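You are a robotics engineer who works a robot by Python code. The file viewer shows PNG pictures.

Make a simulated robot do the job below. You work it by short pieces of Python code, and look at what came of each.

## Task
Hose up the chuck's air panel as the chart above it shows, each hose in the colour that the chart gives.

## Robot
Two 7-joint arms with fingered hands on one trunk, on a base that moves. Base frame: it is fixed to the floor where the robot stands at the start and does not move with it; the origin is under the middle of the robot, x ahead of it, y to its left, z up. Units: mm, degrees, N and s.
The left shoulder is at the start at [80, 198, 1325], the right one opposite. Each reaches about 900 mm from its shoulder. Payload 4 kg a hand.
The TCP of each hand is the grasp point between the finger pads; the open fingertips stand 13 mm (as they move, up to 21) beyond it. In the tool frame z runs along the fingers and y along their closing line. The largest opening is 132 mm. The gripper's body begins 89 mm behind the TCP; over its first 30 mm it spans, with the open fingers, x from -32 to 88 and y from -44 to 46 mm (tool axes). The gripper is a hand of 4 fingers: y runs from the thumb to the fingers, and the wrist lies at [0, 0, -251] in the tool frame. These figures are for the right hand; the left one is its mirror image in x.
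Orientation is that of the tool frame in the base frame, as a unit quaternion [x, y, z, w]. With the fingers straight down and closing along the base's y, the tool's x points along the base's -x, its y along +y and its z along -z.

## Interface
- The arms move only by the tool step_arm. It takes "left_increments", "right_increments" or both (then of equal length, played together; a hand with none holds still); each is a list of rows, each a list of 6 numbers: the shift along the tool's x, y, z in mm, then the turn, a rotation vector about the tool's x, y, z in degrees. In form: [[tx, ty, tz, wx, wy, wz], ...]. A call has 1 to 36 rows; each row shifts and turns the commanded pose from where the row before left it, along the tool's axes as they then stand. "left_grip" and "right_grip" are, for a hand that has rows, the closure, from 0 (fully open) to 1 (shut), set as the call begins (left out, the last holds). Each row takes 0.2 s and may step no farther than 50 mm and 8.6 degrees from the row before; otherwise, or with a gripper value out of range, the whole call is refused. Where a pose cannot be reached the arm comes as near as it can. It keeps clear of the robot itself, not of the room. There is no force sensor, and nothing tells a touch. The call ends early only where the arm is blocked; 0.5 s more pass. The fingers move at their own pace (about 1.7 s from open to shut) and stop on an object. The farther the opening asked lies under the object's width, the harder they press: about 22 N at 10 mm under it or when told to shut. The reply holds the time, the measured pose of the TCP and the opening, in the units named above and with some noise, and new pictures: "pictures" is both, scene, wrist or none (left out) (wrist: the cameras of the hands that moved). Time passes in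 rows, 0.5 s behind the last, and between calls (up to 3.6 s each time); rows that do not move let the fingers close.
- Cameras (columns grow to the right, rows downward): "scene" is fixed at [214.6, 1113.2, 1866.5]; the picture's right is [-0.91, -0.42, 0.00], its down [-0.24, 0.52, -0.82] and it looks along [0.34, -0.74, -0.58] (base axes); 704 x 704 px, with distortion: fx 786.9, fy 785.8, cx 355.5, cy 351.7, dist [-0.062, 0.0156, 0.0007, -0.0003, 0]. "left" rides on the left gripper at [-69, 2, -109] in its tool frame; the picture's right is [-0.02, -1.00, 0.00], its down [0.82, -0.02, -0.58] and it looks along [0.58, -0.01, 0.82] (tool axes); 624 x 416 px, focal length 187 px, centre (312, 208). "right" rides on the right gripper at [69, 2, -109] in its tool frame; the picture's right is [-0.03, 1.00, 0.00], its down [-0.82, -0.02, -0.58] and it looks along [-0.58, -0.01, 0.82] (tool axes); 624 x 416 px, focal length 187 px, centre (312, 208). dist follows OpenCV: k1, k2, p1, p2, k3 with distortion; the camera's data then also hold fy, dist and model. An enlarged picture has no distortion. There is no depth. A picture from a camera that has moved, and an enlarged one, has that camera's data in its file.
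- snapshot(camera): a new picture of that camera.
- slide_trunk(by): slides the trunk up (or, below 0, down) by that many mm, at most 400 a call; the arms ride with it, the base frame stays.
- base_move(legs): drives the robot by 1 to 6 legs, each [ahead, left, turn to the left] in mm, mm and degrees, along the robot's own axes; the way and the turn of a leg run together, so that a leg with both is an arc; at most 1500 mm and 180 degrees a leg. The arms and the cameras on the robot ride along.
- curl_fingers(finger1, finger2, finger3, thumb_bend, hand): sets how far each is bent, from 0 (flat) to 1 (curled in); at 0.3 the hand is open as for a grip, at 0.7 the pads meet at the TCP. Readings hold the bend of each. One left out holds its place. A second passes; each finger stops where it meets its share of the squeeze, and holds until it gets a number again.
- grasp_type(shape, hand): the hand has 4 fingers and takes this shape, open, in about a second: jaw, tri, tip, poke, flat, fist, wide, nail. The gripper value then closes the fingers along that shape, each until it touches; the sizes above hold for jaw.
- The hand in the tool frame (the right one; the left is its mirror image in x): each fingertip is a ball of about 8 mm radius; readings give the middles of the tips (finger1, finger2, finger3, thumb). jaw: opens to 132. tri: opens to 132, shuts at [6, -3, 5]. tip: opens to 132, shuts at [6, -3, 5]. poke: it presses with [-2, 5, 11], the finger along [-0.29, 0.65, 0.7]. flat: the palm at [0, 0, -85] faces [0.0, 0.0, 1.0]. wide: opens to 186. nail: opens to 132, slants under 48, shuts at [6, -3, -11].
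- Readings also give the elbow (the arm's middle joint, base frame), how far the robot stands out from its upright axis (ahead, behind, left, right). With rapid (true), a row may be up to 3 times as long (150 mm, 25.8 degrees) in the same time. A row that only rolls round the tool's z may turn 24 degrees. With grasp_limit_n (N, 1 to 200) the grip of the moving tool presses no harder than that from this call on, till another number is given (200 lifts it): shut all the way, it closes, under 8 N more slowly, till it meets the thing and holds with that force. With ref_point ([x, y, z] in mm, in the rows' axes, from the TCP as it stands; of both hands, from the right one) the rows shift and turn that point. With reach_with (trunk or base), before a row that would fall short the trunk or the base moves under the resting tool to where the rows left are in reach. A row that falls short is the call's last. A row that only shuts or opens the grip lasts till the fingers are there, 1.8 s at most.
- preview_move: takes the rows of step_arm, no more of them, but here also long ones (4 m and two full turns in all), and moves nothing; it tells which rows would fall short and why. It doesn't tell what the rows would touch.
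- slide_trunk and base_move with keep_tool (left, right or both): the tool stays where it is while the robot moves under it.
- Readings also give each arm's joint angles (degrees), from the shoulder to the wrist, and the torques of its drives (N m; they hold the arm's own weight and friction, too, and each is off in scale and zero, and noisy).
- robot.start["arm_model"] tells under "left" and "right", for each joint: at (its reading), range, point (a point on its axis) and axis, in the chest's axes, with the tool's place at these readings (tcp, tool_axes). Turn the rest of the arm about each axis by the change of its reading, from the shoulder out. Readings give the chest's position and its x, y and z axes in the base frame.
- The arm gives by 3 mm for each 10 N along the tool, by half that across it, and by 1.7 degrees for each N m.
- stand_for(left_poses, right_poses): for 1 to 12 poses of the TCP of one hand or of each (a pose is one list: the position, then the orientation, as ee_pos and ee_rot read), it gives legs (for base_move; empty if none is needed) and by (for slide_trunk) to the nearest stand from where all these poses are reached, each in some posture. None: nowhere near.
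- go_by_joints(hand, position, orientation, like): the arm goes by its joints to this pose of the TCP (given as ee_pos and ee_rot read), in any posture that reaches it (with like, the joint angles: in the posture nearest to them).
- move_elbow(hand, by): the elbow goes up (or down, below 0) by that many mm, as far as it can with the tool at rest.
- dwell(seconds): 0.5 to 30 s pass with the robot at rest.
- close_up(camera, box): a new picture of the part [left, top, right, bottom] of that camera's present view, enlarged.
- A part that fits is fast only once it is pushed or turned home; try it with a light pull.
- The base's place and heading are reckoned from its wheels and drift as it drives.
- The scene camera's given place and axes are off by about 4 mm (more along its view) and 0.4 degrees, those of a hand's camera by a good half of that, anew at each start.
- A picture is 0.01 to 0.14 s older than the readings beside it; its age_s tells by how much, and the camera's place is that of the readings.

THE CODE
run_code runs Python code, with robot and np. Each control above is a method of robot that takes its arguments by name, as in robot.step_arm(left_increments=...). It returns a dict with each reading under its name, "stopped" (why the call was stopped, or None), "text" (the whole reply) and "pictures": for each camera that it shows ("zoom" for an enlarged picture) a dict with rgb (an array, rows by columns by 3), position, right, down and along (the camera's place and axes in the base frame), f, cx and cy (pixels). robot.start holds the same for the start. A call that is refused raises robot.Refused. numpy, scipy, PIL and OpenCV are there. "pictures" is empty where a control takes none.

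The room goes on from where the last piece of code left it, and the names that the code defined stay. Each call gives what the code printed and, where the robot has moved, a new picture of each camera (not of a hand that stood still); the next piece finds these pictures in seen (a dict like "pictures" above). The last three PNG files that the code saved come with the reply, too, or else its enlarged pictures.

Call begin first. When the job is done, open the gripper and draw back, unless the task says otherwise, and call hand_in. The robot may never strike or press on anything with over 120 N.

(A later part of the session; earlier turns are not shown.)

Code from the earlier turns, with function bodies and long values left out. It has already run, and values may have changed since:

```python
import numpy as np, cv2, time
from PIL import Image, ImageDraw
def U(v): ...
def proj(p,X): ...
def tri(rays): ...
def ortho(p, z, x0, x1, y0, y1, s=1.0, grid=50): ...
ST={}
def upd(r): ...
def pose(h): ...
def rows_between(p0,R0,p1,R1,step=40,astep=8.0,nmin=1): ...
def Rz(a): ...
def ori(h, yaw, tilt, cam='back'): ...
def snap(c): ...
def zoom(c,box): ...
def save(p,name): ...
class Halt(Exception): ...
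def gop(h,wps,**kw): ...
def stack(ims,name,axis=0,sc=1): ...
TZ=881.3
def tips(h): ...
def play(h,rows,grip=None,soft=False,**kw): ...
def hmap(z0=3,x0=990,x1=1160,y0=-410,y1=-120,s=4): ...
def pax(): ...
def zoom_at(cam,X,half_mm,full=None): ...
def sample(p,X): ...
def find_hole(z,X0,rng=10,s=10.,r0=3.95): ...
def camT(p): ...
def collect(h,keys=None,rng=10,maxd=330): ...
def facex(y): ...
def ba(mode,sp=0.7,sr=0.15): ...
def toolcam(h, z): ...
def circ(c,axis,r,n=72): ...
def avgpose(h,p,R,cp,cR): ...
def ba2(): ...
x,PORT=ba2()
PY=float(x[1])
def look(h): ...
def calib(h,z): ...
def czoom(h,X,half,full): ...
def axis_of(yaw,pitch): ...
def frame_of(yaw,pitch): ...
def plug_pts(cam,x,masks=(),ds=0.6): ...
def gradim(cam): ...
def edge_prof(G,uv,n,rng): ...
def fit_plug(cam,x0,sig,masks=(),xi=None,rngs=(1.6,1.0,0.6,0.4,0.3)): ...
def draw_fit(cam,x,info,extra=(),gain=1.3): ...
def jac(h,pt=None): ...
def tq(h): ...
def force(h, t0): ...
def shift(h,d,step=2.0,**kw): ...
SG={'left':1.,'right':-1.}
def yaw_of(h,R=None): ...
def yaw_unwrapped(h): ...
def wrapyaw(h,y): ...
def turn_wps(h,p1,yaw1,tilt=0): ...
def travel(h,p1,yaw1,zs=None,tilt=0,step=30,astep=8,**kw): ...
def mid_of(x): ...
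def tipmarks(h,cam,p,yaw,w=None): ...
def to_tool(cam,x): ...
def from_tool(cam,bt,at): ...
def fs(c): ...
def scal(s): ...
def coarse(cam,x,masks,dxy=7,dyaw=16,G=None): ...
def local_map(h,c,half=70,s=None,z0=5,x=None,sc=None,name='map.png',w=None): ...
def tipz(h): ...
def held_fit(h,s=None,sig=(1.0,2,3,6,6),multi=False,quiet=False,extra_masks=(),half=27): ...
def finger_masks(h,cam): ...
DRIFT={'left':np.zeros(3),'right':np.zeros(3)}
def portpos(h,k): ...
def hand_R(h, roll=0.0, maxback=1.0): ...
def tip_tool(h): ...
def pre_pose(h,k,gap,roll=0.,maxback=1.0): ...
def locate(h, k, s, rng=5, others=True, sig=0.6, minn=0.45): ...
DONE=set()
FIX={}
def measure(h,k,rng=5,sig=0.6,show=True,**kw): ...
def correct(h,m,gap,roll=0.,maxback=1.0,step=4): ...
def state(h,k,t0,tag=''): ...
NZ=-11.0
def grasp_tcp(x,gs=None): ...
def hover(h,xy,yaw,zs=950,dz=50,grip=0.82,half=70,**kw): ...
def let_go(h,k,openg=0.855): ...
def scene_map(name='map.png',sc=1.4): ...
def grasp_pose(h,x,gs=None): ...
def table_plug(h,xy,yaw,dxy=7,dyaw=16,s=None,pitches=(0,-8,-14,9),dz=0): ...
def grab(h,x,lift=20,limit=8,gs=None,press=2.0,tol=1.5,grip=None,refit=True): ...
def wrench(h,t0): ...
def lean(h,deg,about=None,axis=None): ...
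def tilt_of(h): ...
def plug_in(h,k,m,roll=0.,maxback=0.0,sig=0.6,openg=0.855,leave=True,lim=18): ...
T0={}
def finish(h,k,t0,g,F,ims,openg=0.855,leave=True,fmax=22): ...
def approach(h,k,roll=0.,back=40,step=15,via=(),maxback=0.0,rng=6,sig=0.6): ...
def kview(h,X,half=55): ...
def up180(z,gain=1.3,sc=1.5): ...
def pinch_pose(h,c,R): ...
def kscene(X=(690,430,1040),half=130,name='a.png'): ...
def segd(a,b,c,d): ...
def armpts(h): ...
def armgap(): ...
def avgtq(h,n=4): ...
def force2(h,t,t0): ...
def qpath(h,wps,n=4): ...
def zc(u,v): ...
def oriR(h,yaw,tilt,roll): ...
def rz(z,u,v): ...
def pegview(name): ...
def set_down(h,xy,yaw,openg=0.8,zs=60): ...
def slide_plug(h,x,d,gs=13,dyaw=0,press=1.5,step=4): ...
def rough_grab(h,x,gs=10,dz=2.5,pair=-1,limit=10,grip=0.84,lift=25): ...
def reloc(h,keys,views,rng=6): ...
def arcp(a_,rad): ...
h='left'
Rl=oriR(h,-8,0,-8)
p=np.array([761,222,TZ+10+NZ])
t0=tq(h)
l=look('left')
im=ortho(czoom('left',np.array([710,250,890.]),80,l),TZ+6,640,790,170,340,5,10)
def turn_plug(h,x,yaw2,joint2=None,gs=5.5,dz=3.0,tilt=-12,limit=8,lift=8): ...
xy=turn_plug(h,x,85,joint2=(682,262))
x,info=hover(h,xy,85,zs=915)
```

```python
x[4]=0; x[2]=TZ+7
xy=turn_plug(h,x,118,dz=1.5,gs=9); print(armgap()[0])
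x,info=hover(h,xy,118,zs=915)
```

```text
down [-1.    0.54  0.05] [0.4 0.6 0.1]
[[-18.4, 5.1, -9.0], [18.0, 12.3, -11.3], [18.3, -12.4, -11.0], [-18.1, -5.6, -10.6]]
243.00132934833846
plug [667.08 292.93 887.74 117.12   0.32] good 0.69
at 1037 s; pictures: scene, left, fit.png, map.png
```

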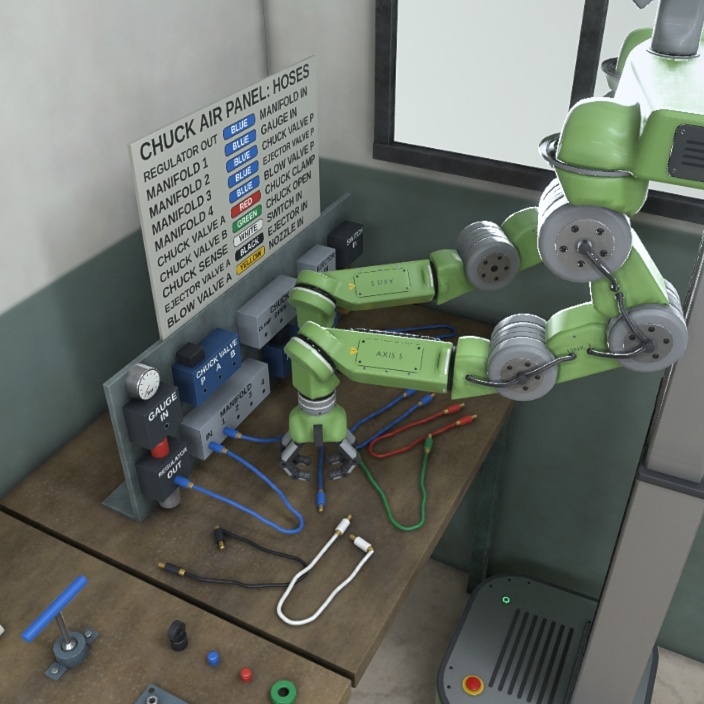

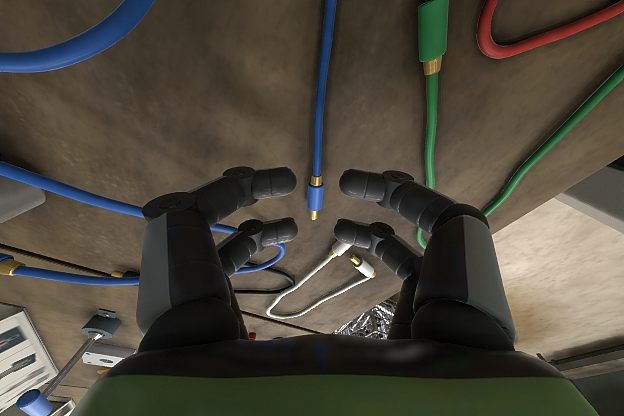

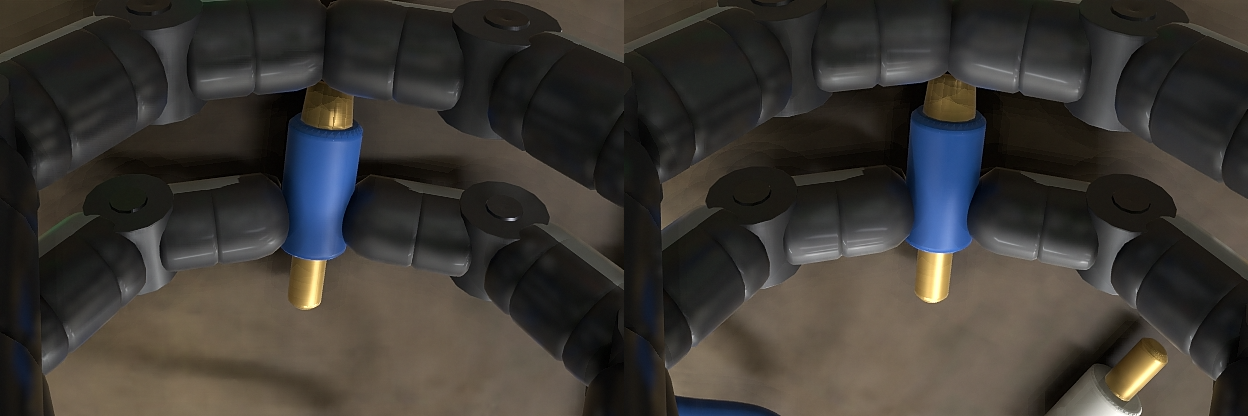

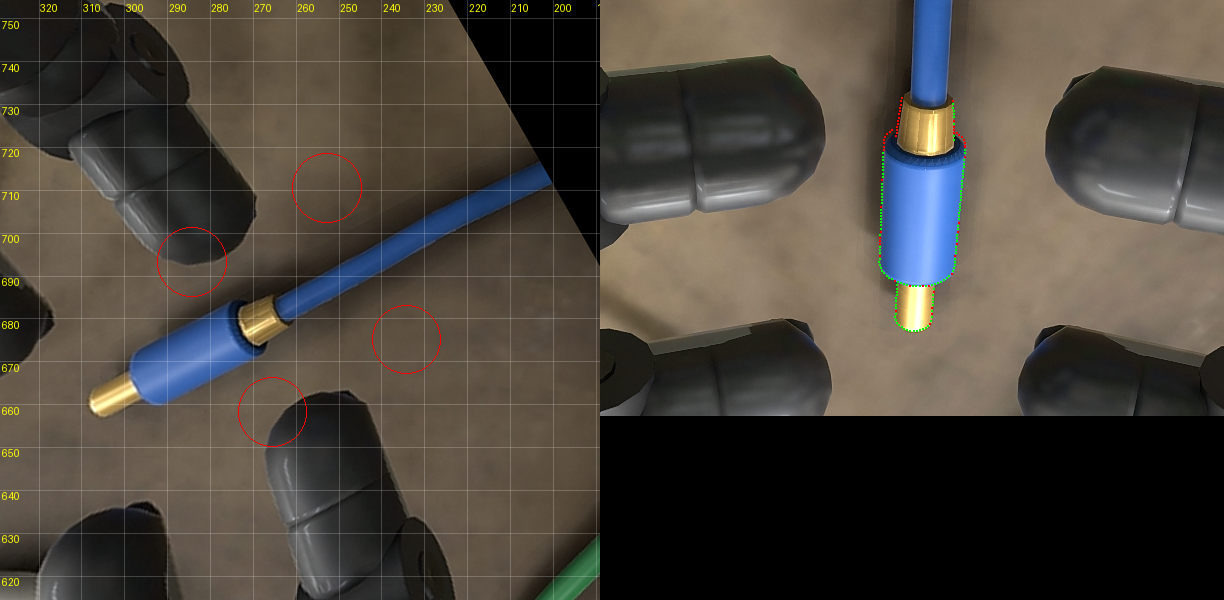

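```python
grab(h,x,limit=8,grip=0.83)
gop(h,[(np.array([715,290,990.]),ori(h,85,0))],step=8,astep=4); print(armgap()[0])
shift('right',[-12,6,4],step=5); shift('right',[-10,-10,90],step=12)
gop('right',[(np.array([720,-120,1000.]),ori('right',15,5))],step=20,astep=6); upd(robot.grasp_type(shape='nail',hand='right'))
kscene((720,250,930),half=90,name='b.png')
```

```text
refit [666.96 293.49 887.79 116.39   0.45] 0.1
down [ 1.9   1.36 -1.38] F [ 1.3  0.3 -2.8]
held: shoulder [38.79 -0.02 -9.07] yaw -0.8 pitch 0.5 good 0.87 tips [  7.2  12.1 -12.9 -10.2]
held: shoulder [38.86 -0.07 -8.62] yaw -0.4 pitch 0.1 good 0.74 tips [  7.2  12.1 -12.9 -10.2]
[[-17.9, 7.2, -10.7], [18.2, 12.1, -12.3], [18.2, -12.9, -12.3], [-18.2, -10.2, -10.9]]
left at [715.4 288.2 987.3] err [ 0.4 -1.8 -2.7] [ 0.16 -0.01  0.22] w 2.8 q [16.6, -28.2, 87.8, 40.0, 42.7, -123.5, 22.4]
217.0606004649365
right at [ 720.7 -120.4  998.1] err [ 0.7 -0.4 -1.9] [ 0.05 -0.08 -0.04] w 51.8 q [-14.4, -24.6, 70.5, 63.0, 132.9, 130.4, 41.4]
at 1052 s; pictures: scene, right, left, fit.png, b.png
```

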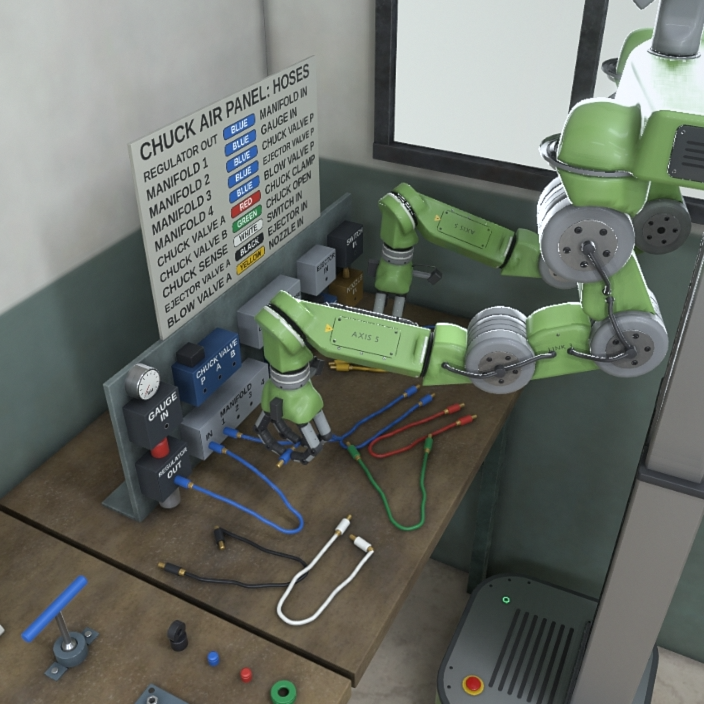

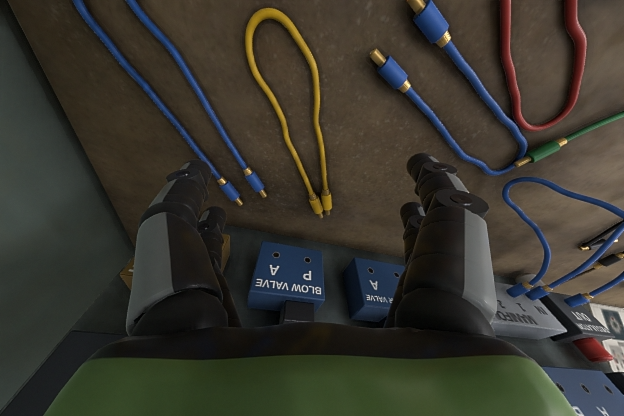

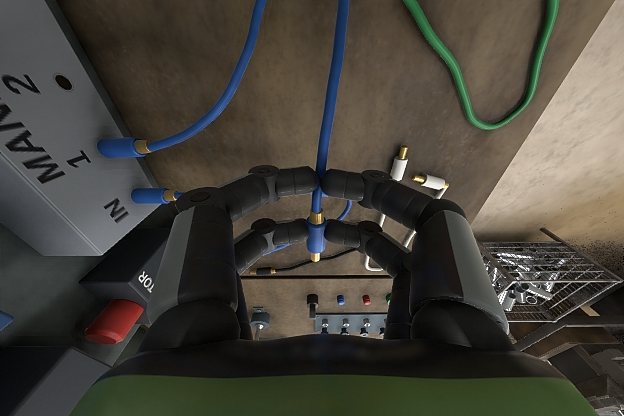

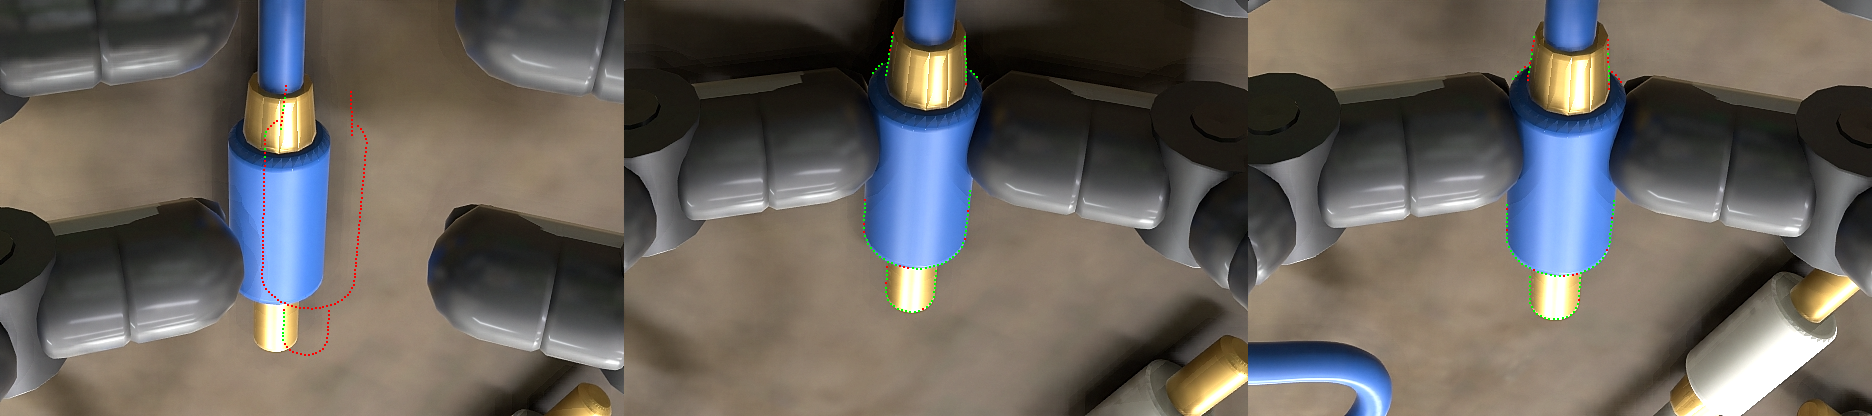

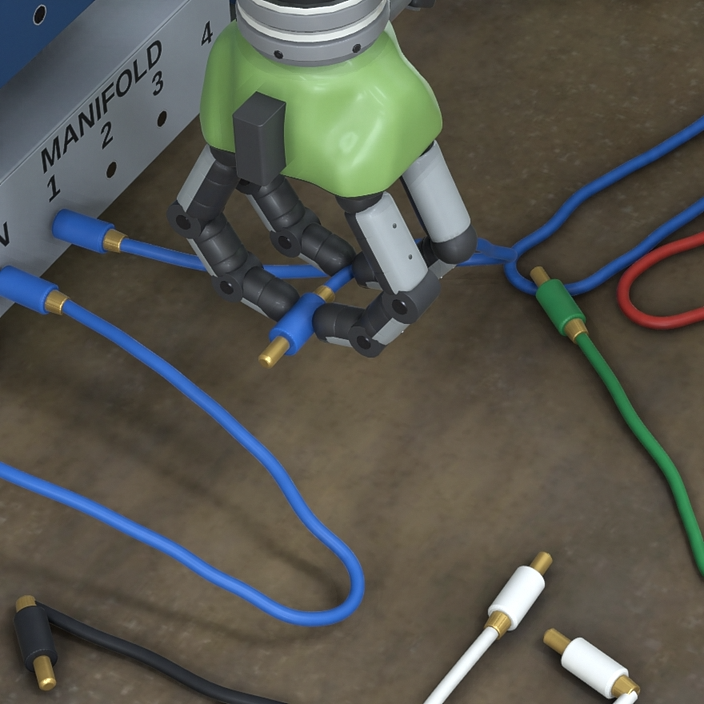

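```python
p,R=pre_pose(h,'GAUGE',22,0,0); print(p)
via=[(np.array([740,330,1030.]),ori(h,45,0)),(np.array([760,385,1055.]),ori(h,10,0))]
print(qpath(h,via+[(p,R),(p+[36,0,0],R)],1))
m=approach(h,'GAUGE',via=via,back=25)
kscene((800,370,1030),half=90)
```

```text
[ 803.43  399.62 1061.72]
[[  21.04  -14.49   81.76   38.62   49.89 -134.29  -15.35    0.01]
 [  26.49   -0.09   71.28   38.27   54.73 -141.02  -50.97    0.01]
 [  25.87   14.86   58.95   34.37   52.88 -138.52  -64.47    0.01]
 [  24.27   25.79   49.23   30.38   49.28 -133.4   -66.48    0.  ]]
held: shoulder [38.71 -0.49 -7.77] yaw 0.9 pitch 0.6 good 0.71 tips [  8.3  12.1 -12.9  -9.4]
GAUGE gap 21.7 left -1.03 up 1.81 yaw 1.2 pitch 0.7 seen [('GAUGE', np.float64(1.0), np.float64(3.99))] shift [-0.09 -1.11  0.56]
at 1057 s; pictures: scene, left, fit.png, a.png
```

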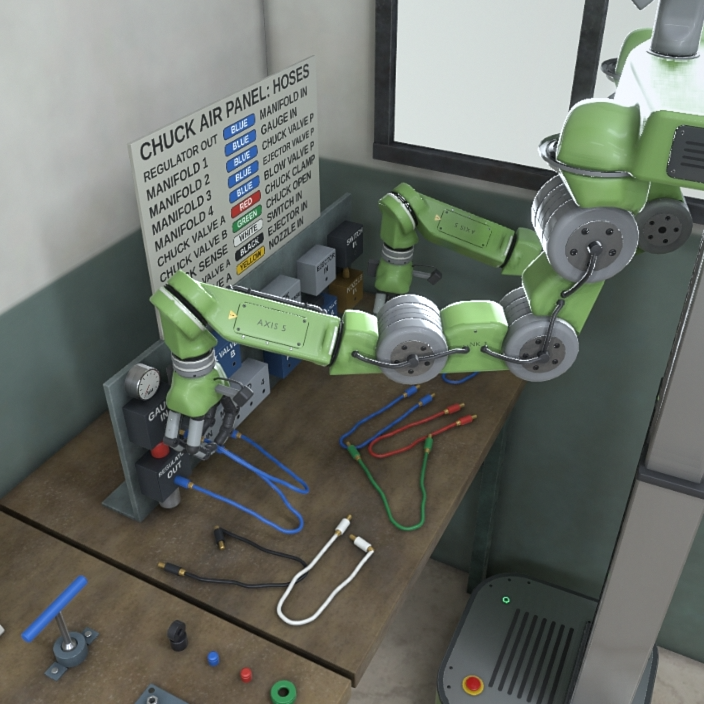

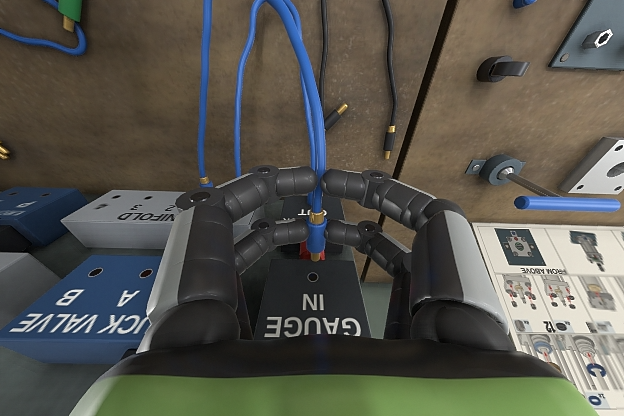

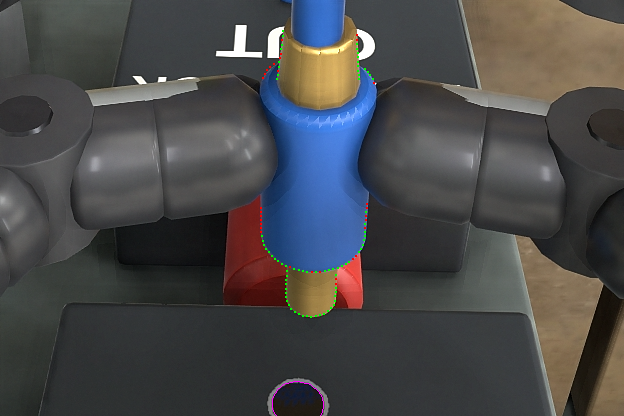

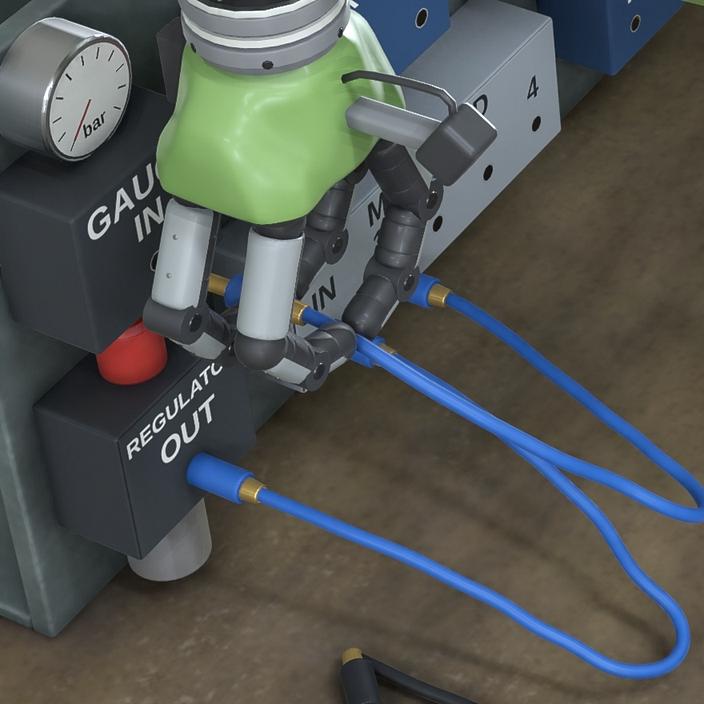

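```python
plug_in(h,'GAUGE',m,roll=0,openg=0.85)
```

```text
held: shoulder [38.14 -0.46 -8.27] yaw 1.0 pitch 0.6 good 0.8 tips [  8.3  12.1 -12.9  -9.4]
GAUGE gap 7.5 left 0.32 up 0.53 yaw 0.4 pitch 0.6 seen [('GAUGE', np.float64(1.0), np.float64(3.97))] shift [-0.16 -1.26  0.26]
entered to face 11.1 in hand [37.9 -0.4 -8.5] pitch 1.8 F [ 6.7 -0.3  1.1] good 0.88
in to face 11.5 in hand [37.2 -0.1 -7.9] pitch 2.3 F [14.8  1.   1.8] good 0.71
Traceback (most recent call last):
  File "code191", line 1, in <module>
    plug_in(h,'GAUGE',m,roll=0,openg=0.85)
    ~~~~~~~^^^^^^^^^^^^^^^^^^^^^^^^^^^^^^^
Halt: stuck
at 1065 s; pictures: scene, left, fit.png
```

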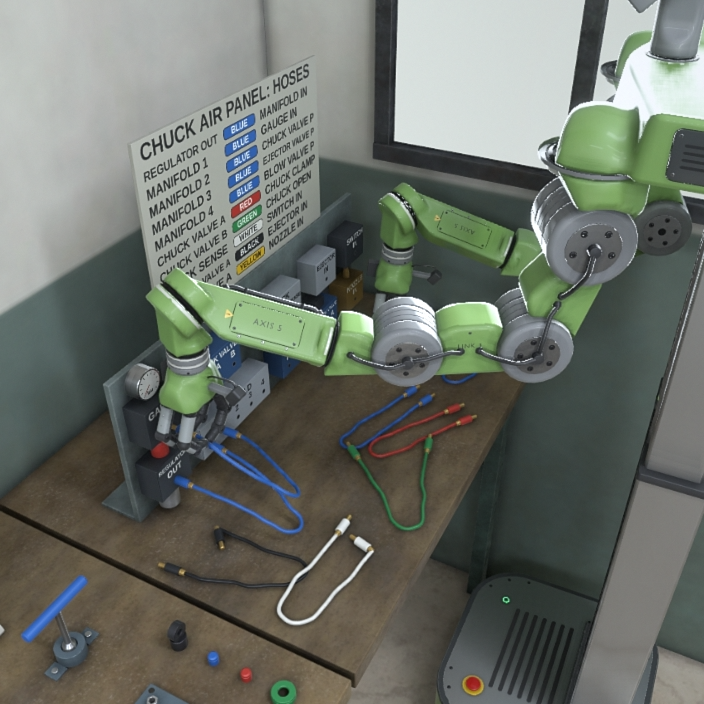

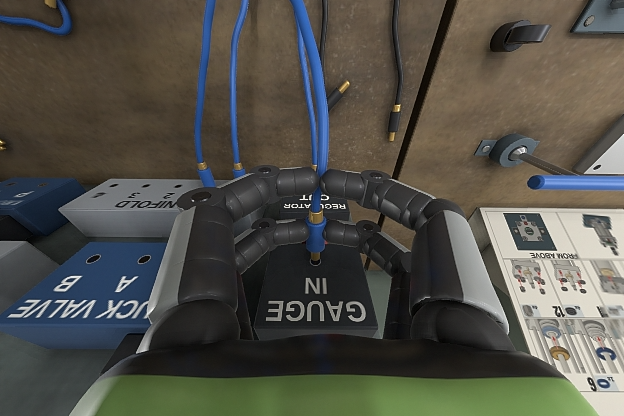

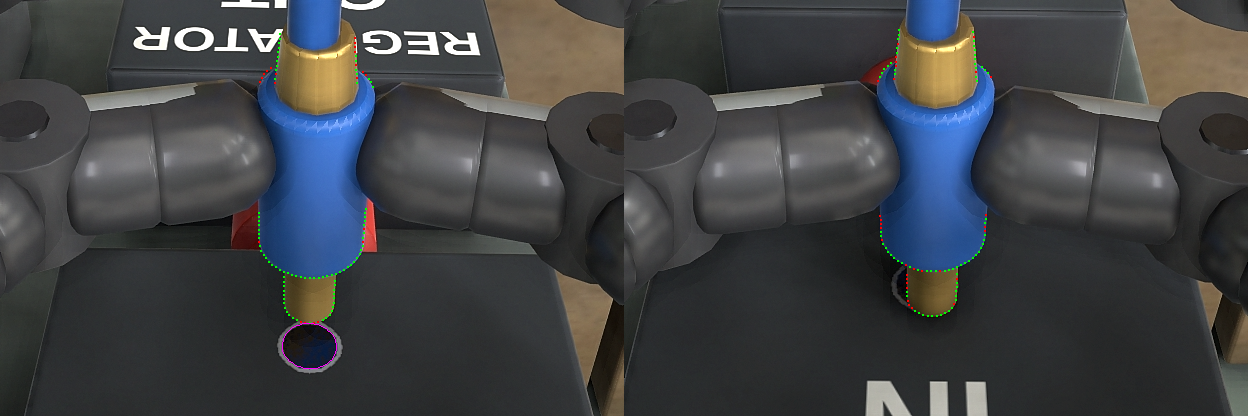

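```python
def tri_port(h,k,offs,rng=6,R=None):
    p0,R0=pose(h); R0=R0 if R is None else R; rays=[]; rr=[]
    for o in offs:
        gop(h,[(p0+np.array(o,float),R0)],step=12,astep=4,verbose=False); s=look(h); X=portpos(h,k); z=czoom(h,X,16,s); f=find_hole(z,X,rng)
        if f and f['n']>0.75 and f['rms']<0.18: rays.append((s['position'],U(f['X']-s['position']))); rr.append((round(f['r'],2),round(f['n'],2),f['off'].round(1)))
    X,res=tri(rays); print(k,'hole',X-portpos(h,k),'res',res.round(2),rr); return X
XG=tri_port(h,'GAUGE',[(-20,0,0),(-20,0,30),(-75,0,-20),(-90,0,-45),(-45,-25,0),(-45,25,0),(-25,0,-5)])
held_fit(h,multi=True)[0]
```

```text
GAUGE hole [ 4.68 -0.07 -1.74] res [0.79 0.43 0.37 0.63 0.22] [(np.float64(4.0), np.float64(1.0), array([-0.2, -0.3])), (np.float64(4.0), np.float64(1.0), array([ 0.4, -0.3])), (np.float64(3.97), np.float64(1.0), array([ 1. , -0.8])), (np.float64(3.97), np.float64(1.0), array([-1. , -1.4])), (np.float64(3.98), np.float64(1.0), array([-0.2, -0.9]))]
held: shoulder [36.83 -0.2  -8.78] yaw 1.5 pitch 0.4 good 0.87 tips [  7.   11.7 -11.7  -8.2]
at 1074 s; pictures: scene, left, 1746_zoom.png, 1750_zoom.png, 1752_zoom.png
```

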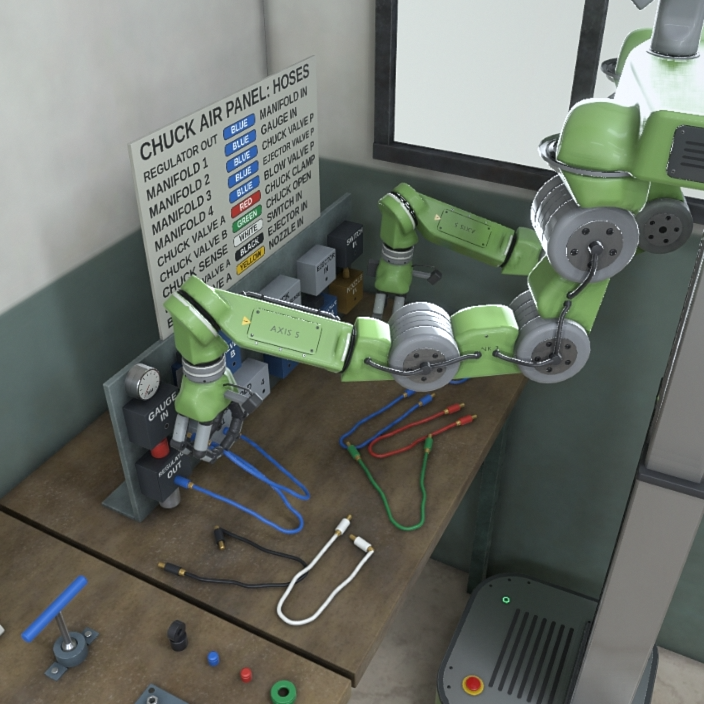

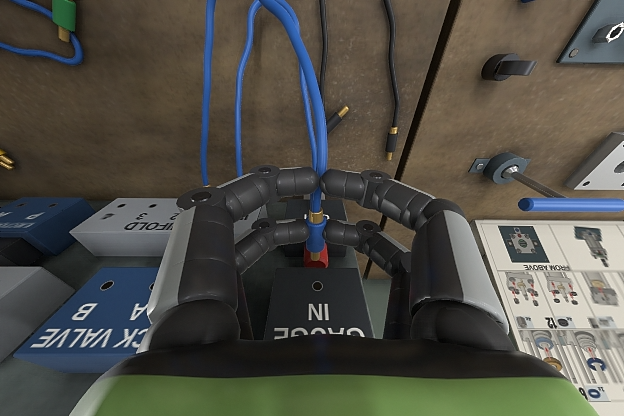

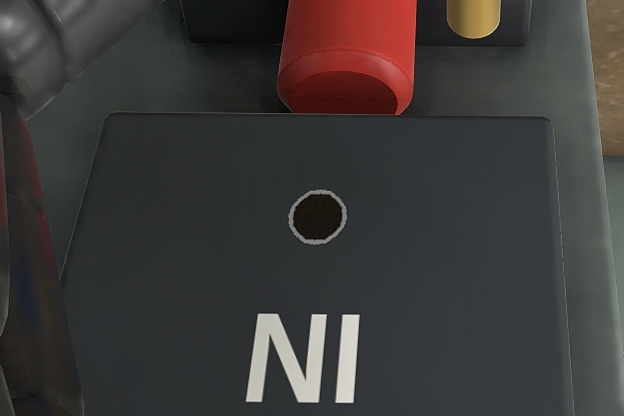

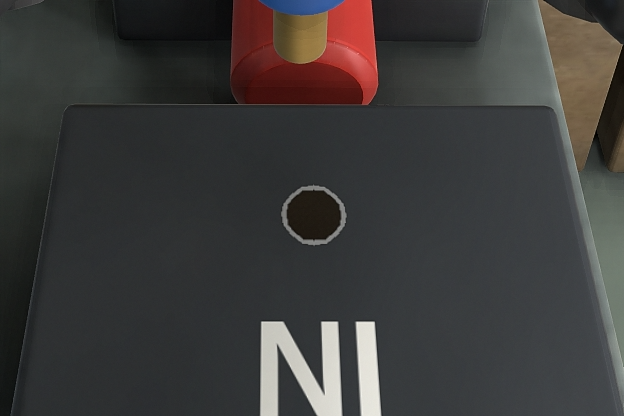

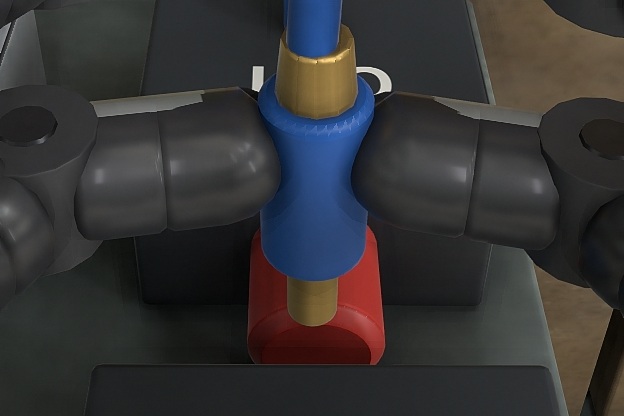

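```python
PORT['GAUGE']=PORT['GAUGE']+np.array([2.7,-1.1,-2.0])
m=approach(h,'GAUGE',back=5,sig=0.4)
plug_in(h,'GAUGE',m,roll=0,openg=0.85,sig=0.4)
```

```text
held: shoulder [36.78 -0.2  -8.8 ] yaw 1.5 pitch 0.3 good 0.86 tips [  7.   11.7 -11.7  -8.2]
GAUGE gap 22.2 left 0.43 up 0.22 yaw 0.0 pitch 0.4 seen [('GAUGE', np.float64(1.0), np.float64(4.06))] shift [-0.    1.38  0.3 ]
held: shoulder [36.93 -0.2  -8.69] yaw 1.6 pitch 0.2 good 0.72 tips [  7.   11.7 -11.7  -8.2]
GAUGE gap 9.4 left -0.57 up 0.08 yaw 0.2 pitch 0.3 seen [('GAUGE', np.float64(1.0), np.float64(4.07))] shift [-0.38  0.38 -0.12]
entered to face 9.3 in hand [36.7 -0.  -9. ] pitch -1.1 F [2.4 0.2 0.3] good 0.71
in to face 7.6 in hand [36.1 -0.  -8.5] pitch -1.6 F [8.2 0.9 0.6] good 0.7
push to face 7.5 in hand [35.8 -0.1 -8.5] pitch -2.3 F [9.9 0.2 0.3] good 0.67
push to face 2.3 in hand [35.6  0.1 -8.8] pitch -1.9 F [ 8.7 -0.3  0.9] good 0.67
push to face 2.2 in hand [35.5  0.  -8.8] pitch -2.3 F [ 9.4 -0.3  0.4] good 0.71
push to face 2.2 in hand [35.4  0.1 -8.7] pitch -2.9 F [11.7  0.7 -0.4] good 0.69
push to face 2.1 in hand [35.2  0.2 -8.8] pitch -2.7 F [13.7  0.3 -0. ] good 0.69
push to face 2.2 in hand [35.   0.1 -8.7] pitch -2.7 F [16.3  0.3 -0.1] good 0.71
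push to face 2.3 in hand [34.7  0.4 -8.6] pitch -3.2 F [20.9  0.2  1. ] good 0.68
push to face 2.8 in hand [34.5  0.3 -8.5] pitch -3.3 F [23.9  0.3  0.5] good 0.69
ease to face 2.0 in hand [34.9 -0.  -8.5] pitch -3.8 F [ 7.7 -2.3  0.2] good 0.69
pull to face 2.1 in hand [35.1 -0.1 -8.5] pitch -4.0 F [ 3.9  0.  -0.2] good 0.7
pull to face 3.0 in hand [35.4 -0.  -8.3] pitch -4.0 F [-3.5 -2.3  1.4] good 0.69
rest to face 2.8 in hand [35.6 -0.1 -8.5] pitch -3.3 F [-0.3 -0.7 -1. ] good 0.68
Traceback (most recent call last):
  File "code193", line 3, in <module>
    plug_in(h,'GAUGE',m,roll=0,openg=0.85,sig=0.4)
    ~~~~~~~^^^^^^^^^^^^^^^^^^^^^^^^^^^^^^^^^^^^^^^
Halt: not fast
at 1088 s; pictures: scene, left, fit.png
```

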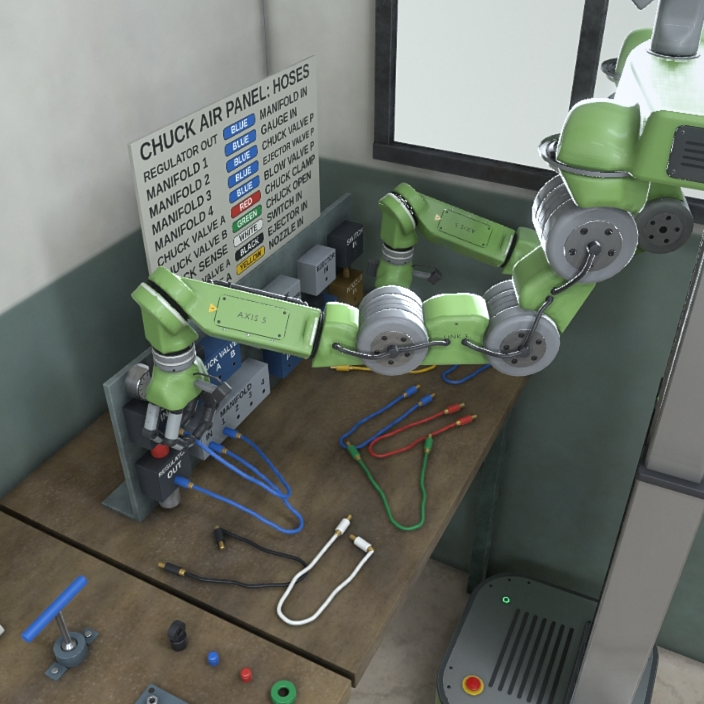

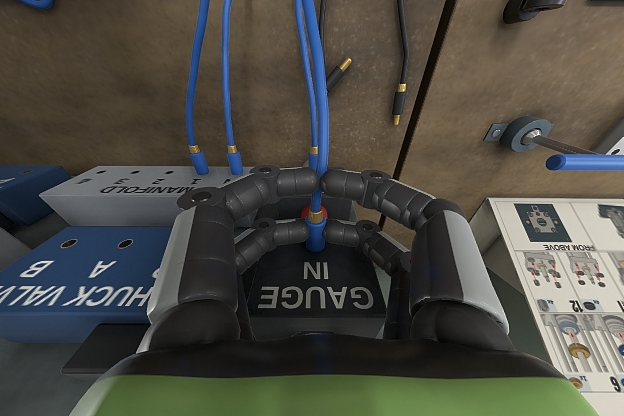

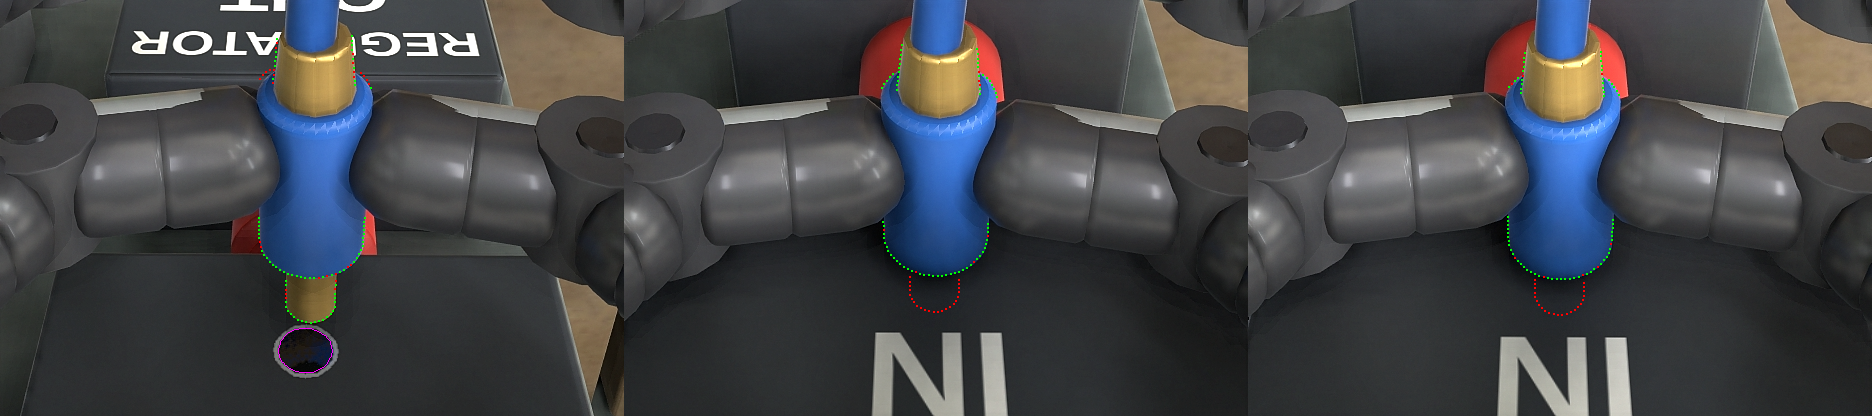

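```python
PORT['GAUGE']=PORT['GAUGE']-np.array([2.2,0,0]); DONE.add('GAUGE')
im=let_go(h,'GAUGE',0.85); save(im,'fit.png')
gop(h,[(np.array([760,250,1090.]),ori(h,10,15))],step=15,astep=5)
s=snap('scene'); ims=[]
for k in ('GAUGE','REG','M1'):
    c=proj(scal(s),PORT[k]); ims.append(Image.fromarray(zoom('scene',[c[0]-25,c[1]-25,c[0]+25,c[1]+25])['rgb']).resize((500,500)))
stack(ims,'a.png',1)
```

```text
seated GAUGE [ 0.  -0.   0.8  0.2 -1.8] 0.64
left at [ 758.9  249.9 1090. ] err [-1.1 -0.1  0. ] [ 0.13 -0.09 -0.38] w 20.8 q [10.0, -30.3, 87.7, 61.2, 47.0, -130.2, -42.4]
at 1095 s; pictures: scene, left, fit.png, a.png
```

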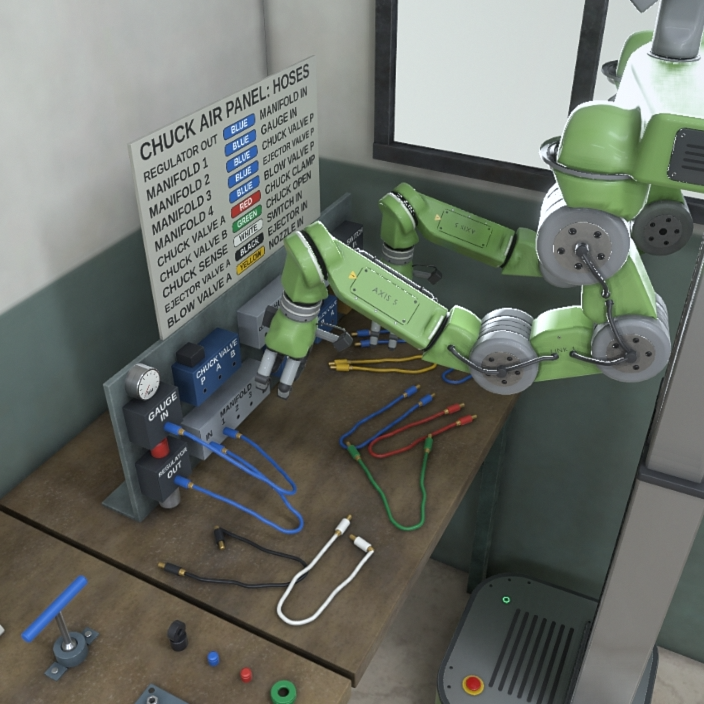

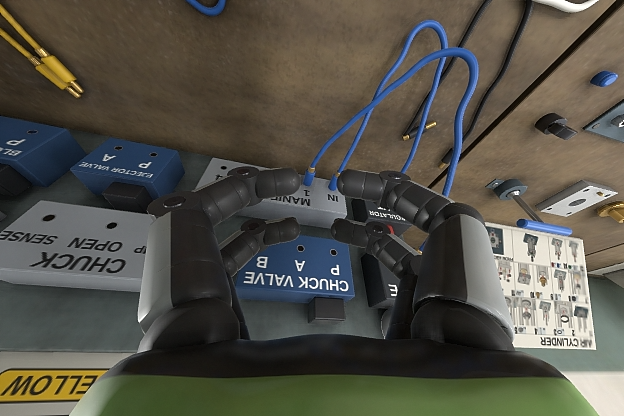

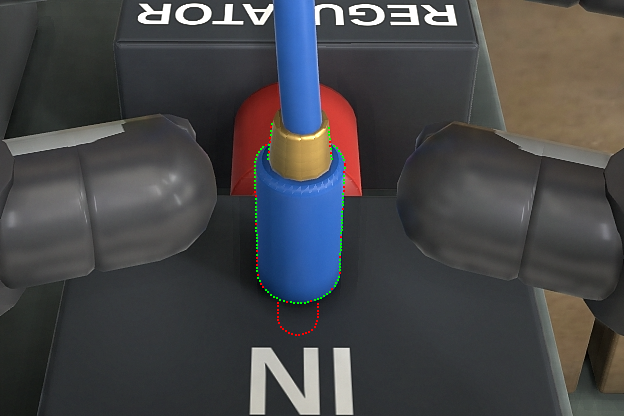

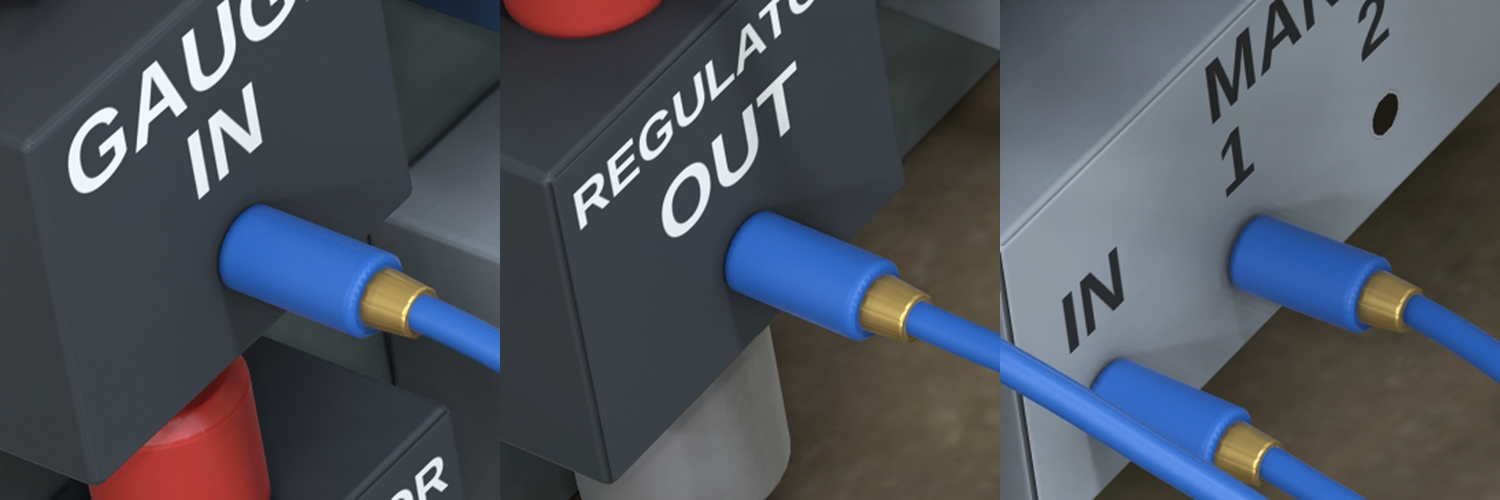

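```python
gop('left',[(np.array([755,110,1030.]),ori('left',0,10))],step=20,astep=5)
gop('right',[(np.array([730,-170,1010.]),ori('right',10,10))],step=20,astep=5)
def base_to(x,y):
    b=np.array(ST['robot x, y, heading']); d=Rz(-b[2])@np.r_[x-b[0],y-b[1],0]
    r=upd(robot.base_move(legs=[[float(d[0]),float(d[1]),0.]])); print(r['stopped'],ST['robot x, y, heading'],pose('left')[0],pose('right')[0])
base_to(251,90)
tl=reloc('left',['M2','M3','M4','CVP','CVA','CVB','CLAMP'],[((770,205,1010),ori('left',-3,12)),((790,235,1085),ori('left',0,10)),((785,200,1060),ori('left',15,20)),((785,170,975),ori('left',0,5))])
```

```text
left at [ 754.9  109.6 1031.3] err [-0.1 -0.4  1.3] [-0.23 -0.1  -0.02] w 20.8 q [-9.9, -27.5, 82.4, 55.4, 41.9, -124.7, -36.0]
right at [ 730.2 -168.2 1011.7] err [0.2 1.8 1.7] [-0.18  0.08 -0.11] w 131.4 q [-7.1, -29.6, 73.7, 66.6, 136.4, 125.6, 42.2]
None [254.3, 88.0, -0.7] [ 753.2  220.7 1030.5] [ 731.3  -57.9 1012.1]
left 9 drift [ 1.31 -0.89 -0.21] rms 0.841046747856738
at 1107 s; pictures: scene, right, left, 1856_zoom.png, 1857_zoom.png, 1858_zoom.png
```

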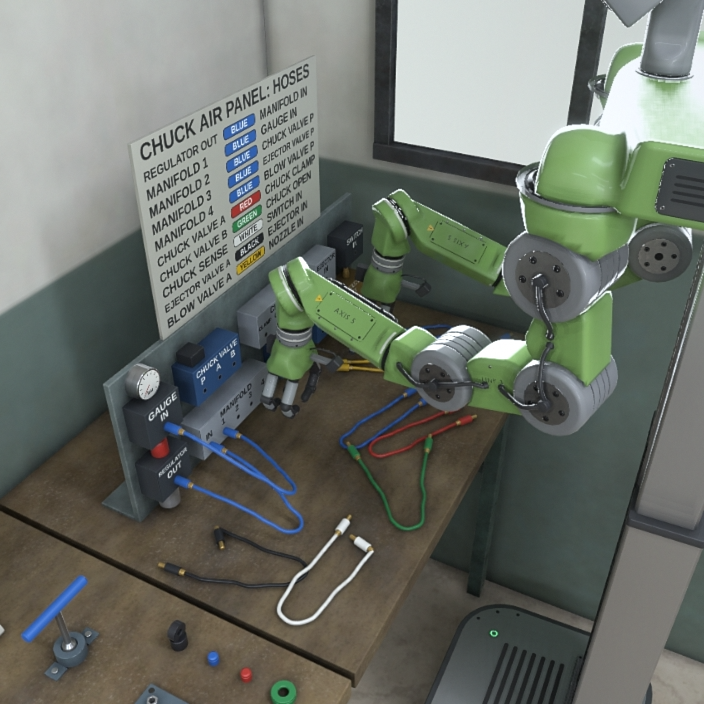

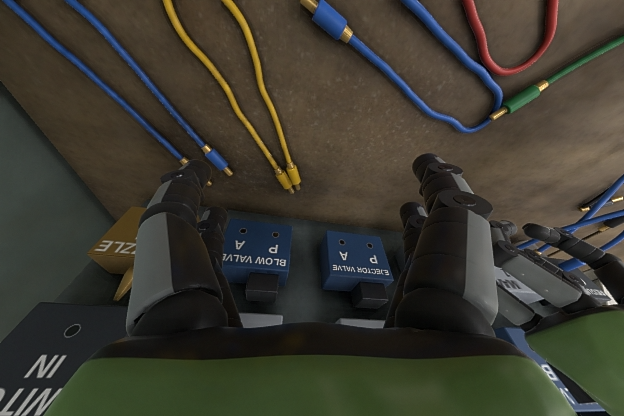

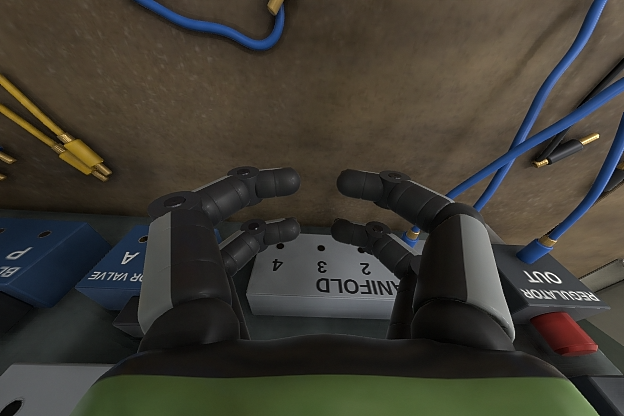

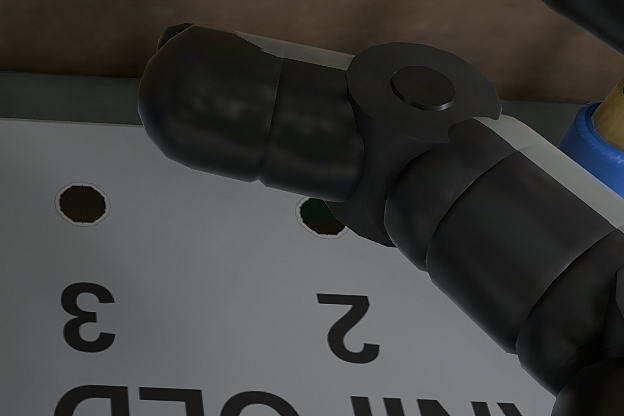

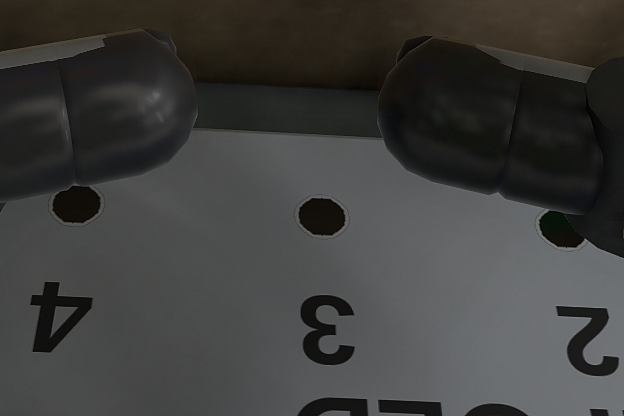

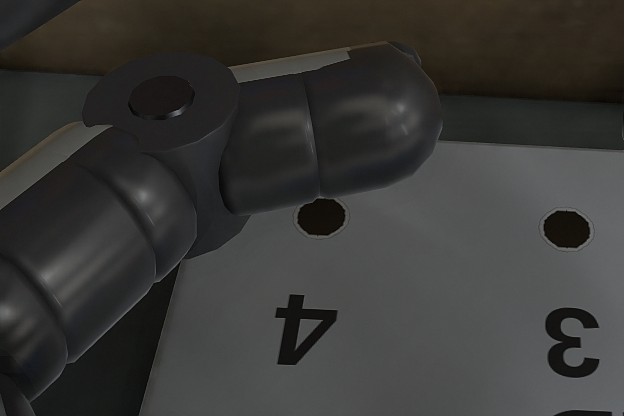

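```python
DRIFT['left']=tl.copy(); DRIFT['right']=tl*np.array([1,1,0])
src='''
def plug_in(h,k,m,roll=0.,maxback=0.0,sig=0.6,openg=0.855,leave=True,lim=18,bias=(0,0)):
    n_,ey,ez=pax(); ims=[m['im']]
    def fail(t): stack(ims,'fit.png',1); raise Halt(t)
    if not m['ok']: fail('not seen')
    correct(h,m,9,roll,maxback); m=measure(h,k,sig=sig); ims[0]=m['im']
    if not m['ok']: fail('not seen at 9')
    if abs(m['x'][4])>6.5 or abs(m['x'][3]-PY)>4: fail('plug askew')
    for it in range(2):
        if np.hypot(*m['e'][1:])>1.2:
            correct(h,m,8,roll,maxback); m=measure(h,k,sig=sig); ims[0]=m['im']
    e=m['e']; FIX[k]=portpos(h,k)+n_*((m['H']-portpos(h,k))@n_)*0.5
    shift(h,(e[1]+bias[0])*ey+(e[2]+bias[1])*ez+(e[0]-3)*n_,step=2.5); t0=tq(h); T0[h]=t0
    shift(h,11*n_,step=1.5); g,F,im=state(h,k,t0,'entered'); at=np.zeros(2)
    for o in [(0,-1.8),(0,1.8),(-1.8,0),(1.8,0),(-1.5,-3),(1.5,-3),None]:
        if g<9.9 or (g<10.8 and F[0]<4.0): break
        if o is None: ims.append(im); shift(h,-14*n_); fail('missed the hole')
        if len(ims)<2: ims.append(im)
        d=np.array(o)-at; at=np.array(o,float); R=pose(h)[1]
        rows=[list(R.T@(-8*n_/2))+[0,0,0]]*2+[list(R.T@(d[0]*ey+d[1]*ez))+[0,0,0],[0]*6]+[list(R.T@(8*n_/5))+[0,0,0]]*5
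        play(h,[[float(v) for v in r] for r in rows]); g,F,im=state(h,k,t0,'retry %s'%(o,))
    t=tilt_of(h)
    if t<2: lean(h,2.5-t)
    shift(h,4*n_,step=1.5,grip=1.0,grasp_limit_n=lim); g,F,im=state(h,k,t0,'in')
    if g>9.8 and F[0]>9: ims.append(im); shift(h,-17*n_); fail('stuck')
    finish(h,k,t0,g,F,ims,openg,leave)
def finish(h,k,t0,g,F,ims,openg=0.855,leave=True,fmax=23):
    n_,ey,ez=pax(); snapped=False
    def fail(t): stack(ims,'fit.png',1); raise Halt(t)
    for i in range(12):
        was=g; shift(h,(3 if F[0]<8 else 2)*n_,step=1.5); g,F,im=state(h,k,t0,'push')
        home=abs(g-was)<1.3 and (g<1.5 or (snapped and g<2.8))
        if (home and F[0]>11) or F[0]>fmax: break
        if was-g>2.8 and was<8.5: snapped=True
    ims.append(im); gh=g
    shift(h,-0.45*F[0]*n_); g,F,im=state(h,k,t0,'ease')
    for i in range(8):
        if F[0]<-3.2 or g>gh+2: break
        shift(h,-min(2.5,max(1.0,(F[0]+4.2)/1.9))*n_); g,F,im=state(h,k,t0,'pull')
    held=g<gh+1.7 and F[0]<-3.2 and (gh<1.9 or (snapped and gh<2.8))
    shift(h,np.clip(-F[0]/1.7,0,3.5)*n_-np.clip(F[2]/4,-1,1)*ez); g,F,im=state(h,k,t0,'rest')
    if not held: ims.append(im); fail('not fast')
    DONE.add(k)
    if leave: ims.append(let_go(h,k,openg))
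    stack(ims[-3:],'fit.png',1)
'''
open('lib17.py','w').write(src); exec(src)
w=[(np.array([750,230,1120.]),ori('left',0,18)),(np.array([760,440,1160.]),ori('left',0,22))]
print(qpath('left',w,2)); gop('left',w,step=20,astep=5)
play('right',[[0]*6]*2,grip=0.82,grasp_limit_n=12)
tr=reloc('right',['M2','M3','M4','EVP','EVA','CLAMP','OPEN'],[((780,30,990),ori('right',0,8)),((775,110,1030),ori('right',10,15)),((785,185,975),ori('right',0,5)),((780,90,1090),ori('right',0,12))])
```

```text
[[ -12.11  -23.81   82.79   52.23   40.9  -124.27  -34.37    0.  ]
 [  -8.83  -35.94   92.85   64.78   44.5  -130.78  -34.05    0.  ]
 [   9.02  -35.05   93.     67.     51.89 -132.91  -48.03    0.  ]
 [  25.74  -25.2    91.26   60.57   59.92 -135.03  -60.24    0.  ]]
left at [ 759.4  442.8 1158.6] err [-0.6  2.8 -1.4] [-0.11 -0.15 -0.02] w 20.8 q [26.3, -23.1, 88.8, 63.7, 63.9, -140.0, -56.6]
right 11 drift [ 0.92 -1.05  0.57] rms 0.648497905230702
at 1121 s; pictures: scene, right, left, 1896_zoom.png, 1897_zoom.png, 1898_zoom.png
```

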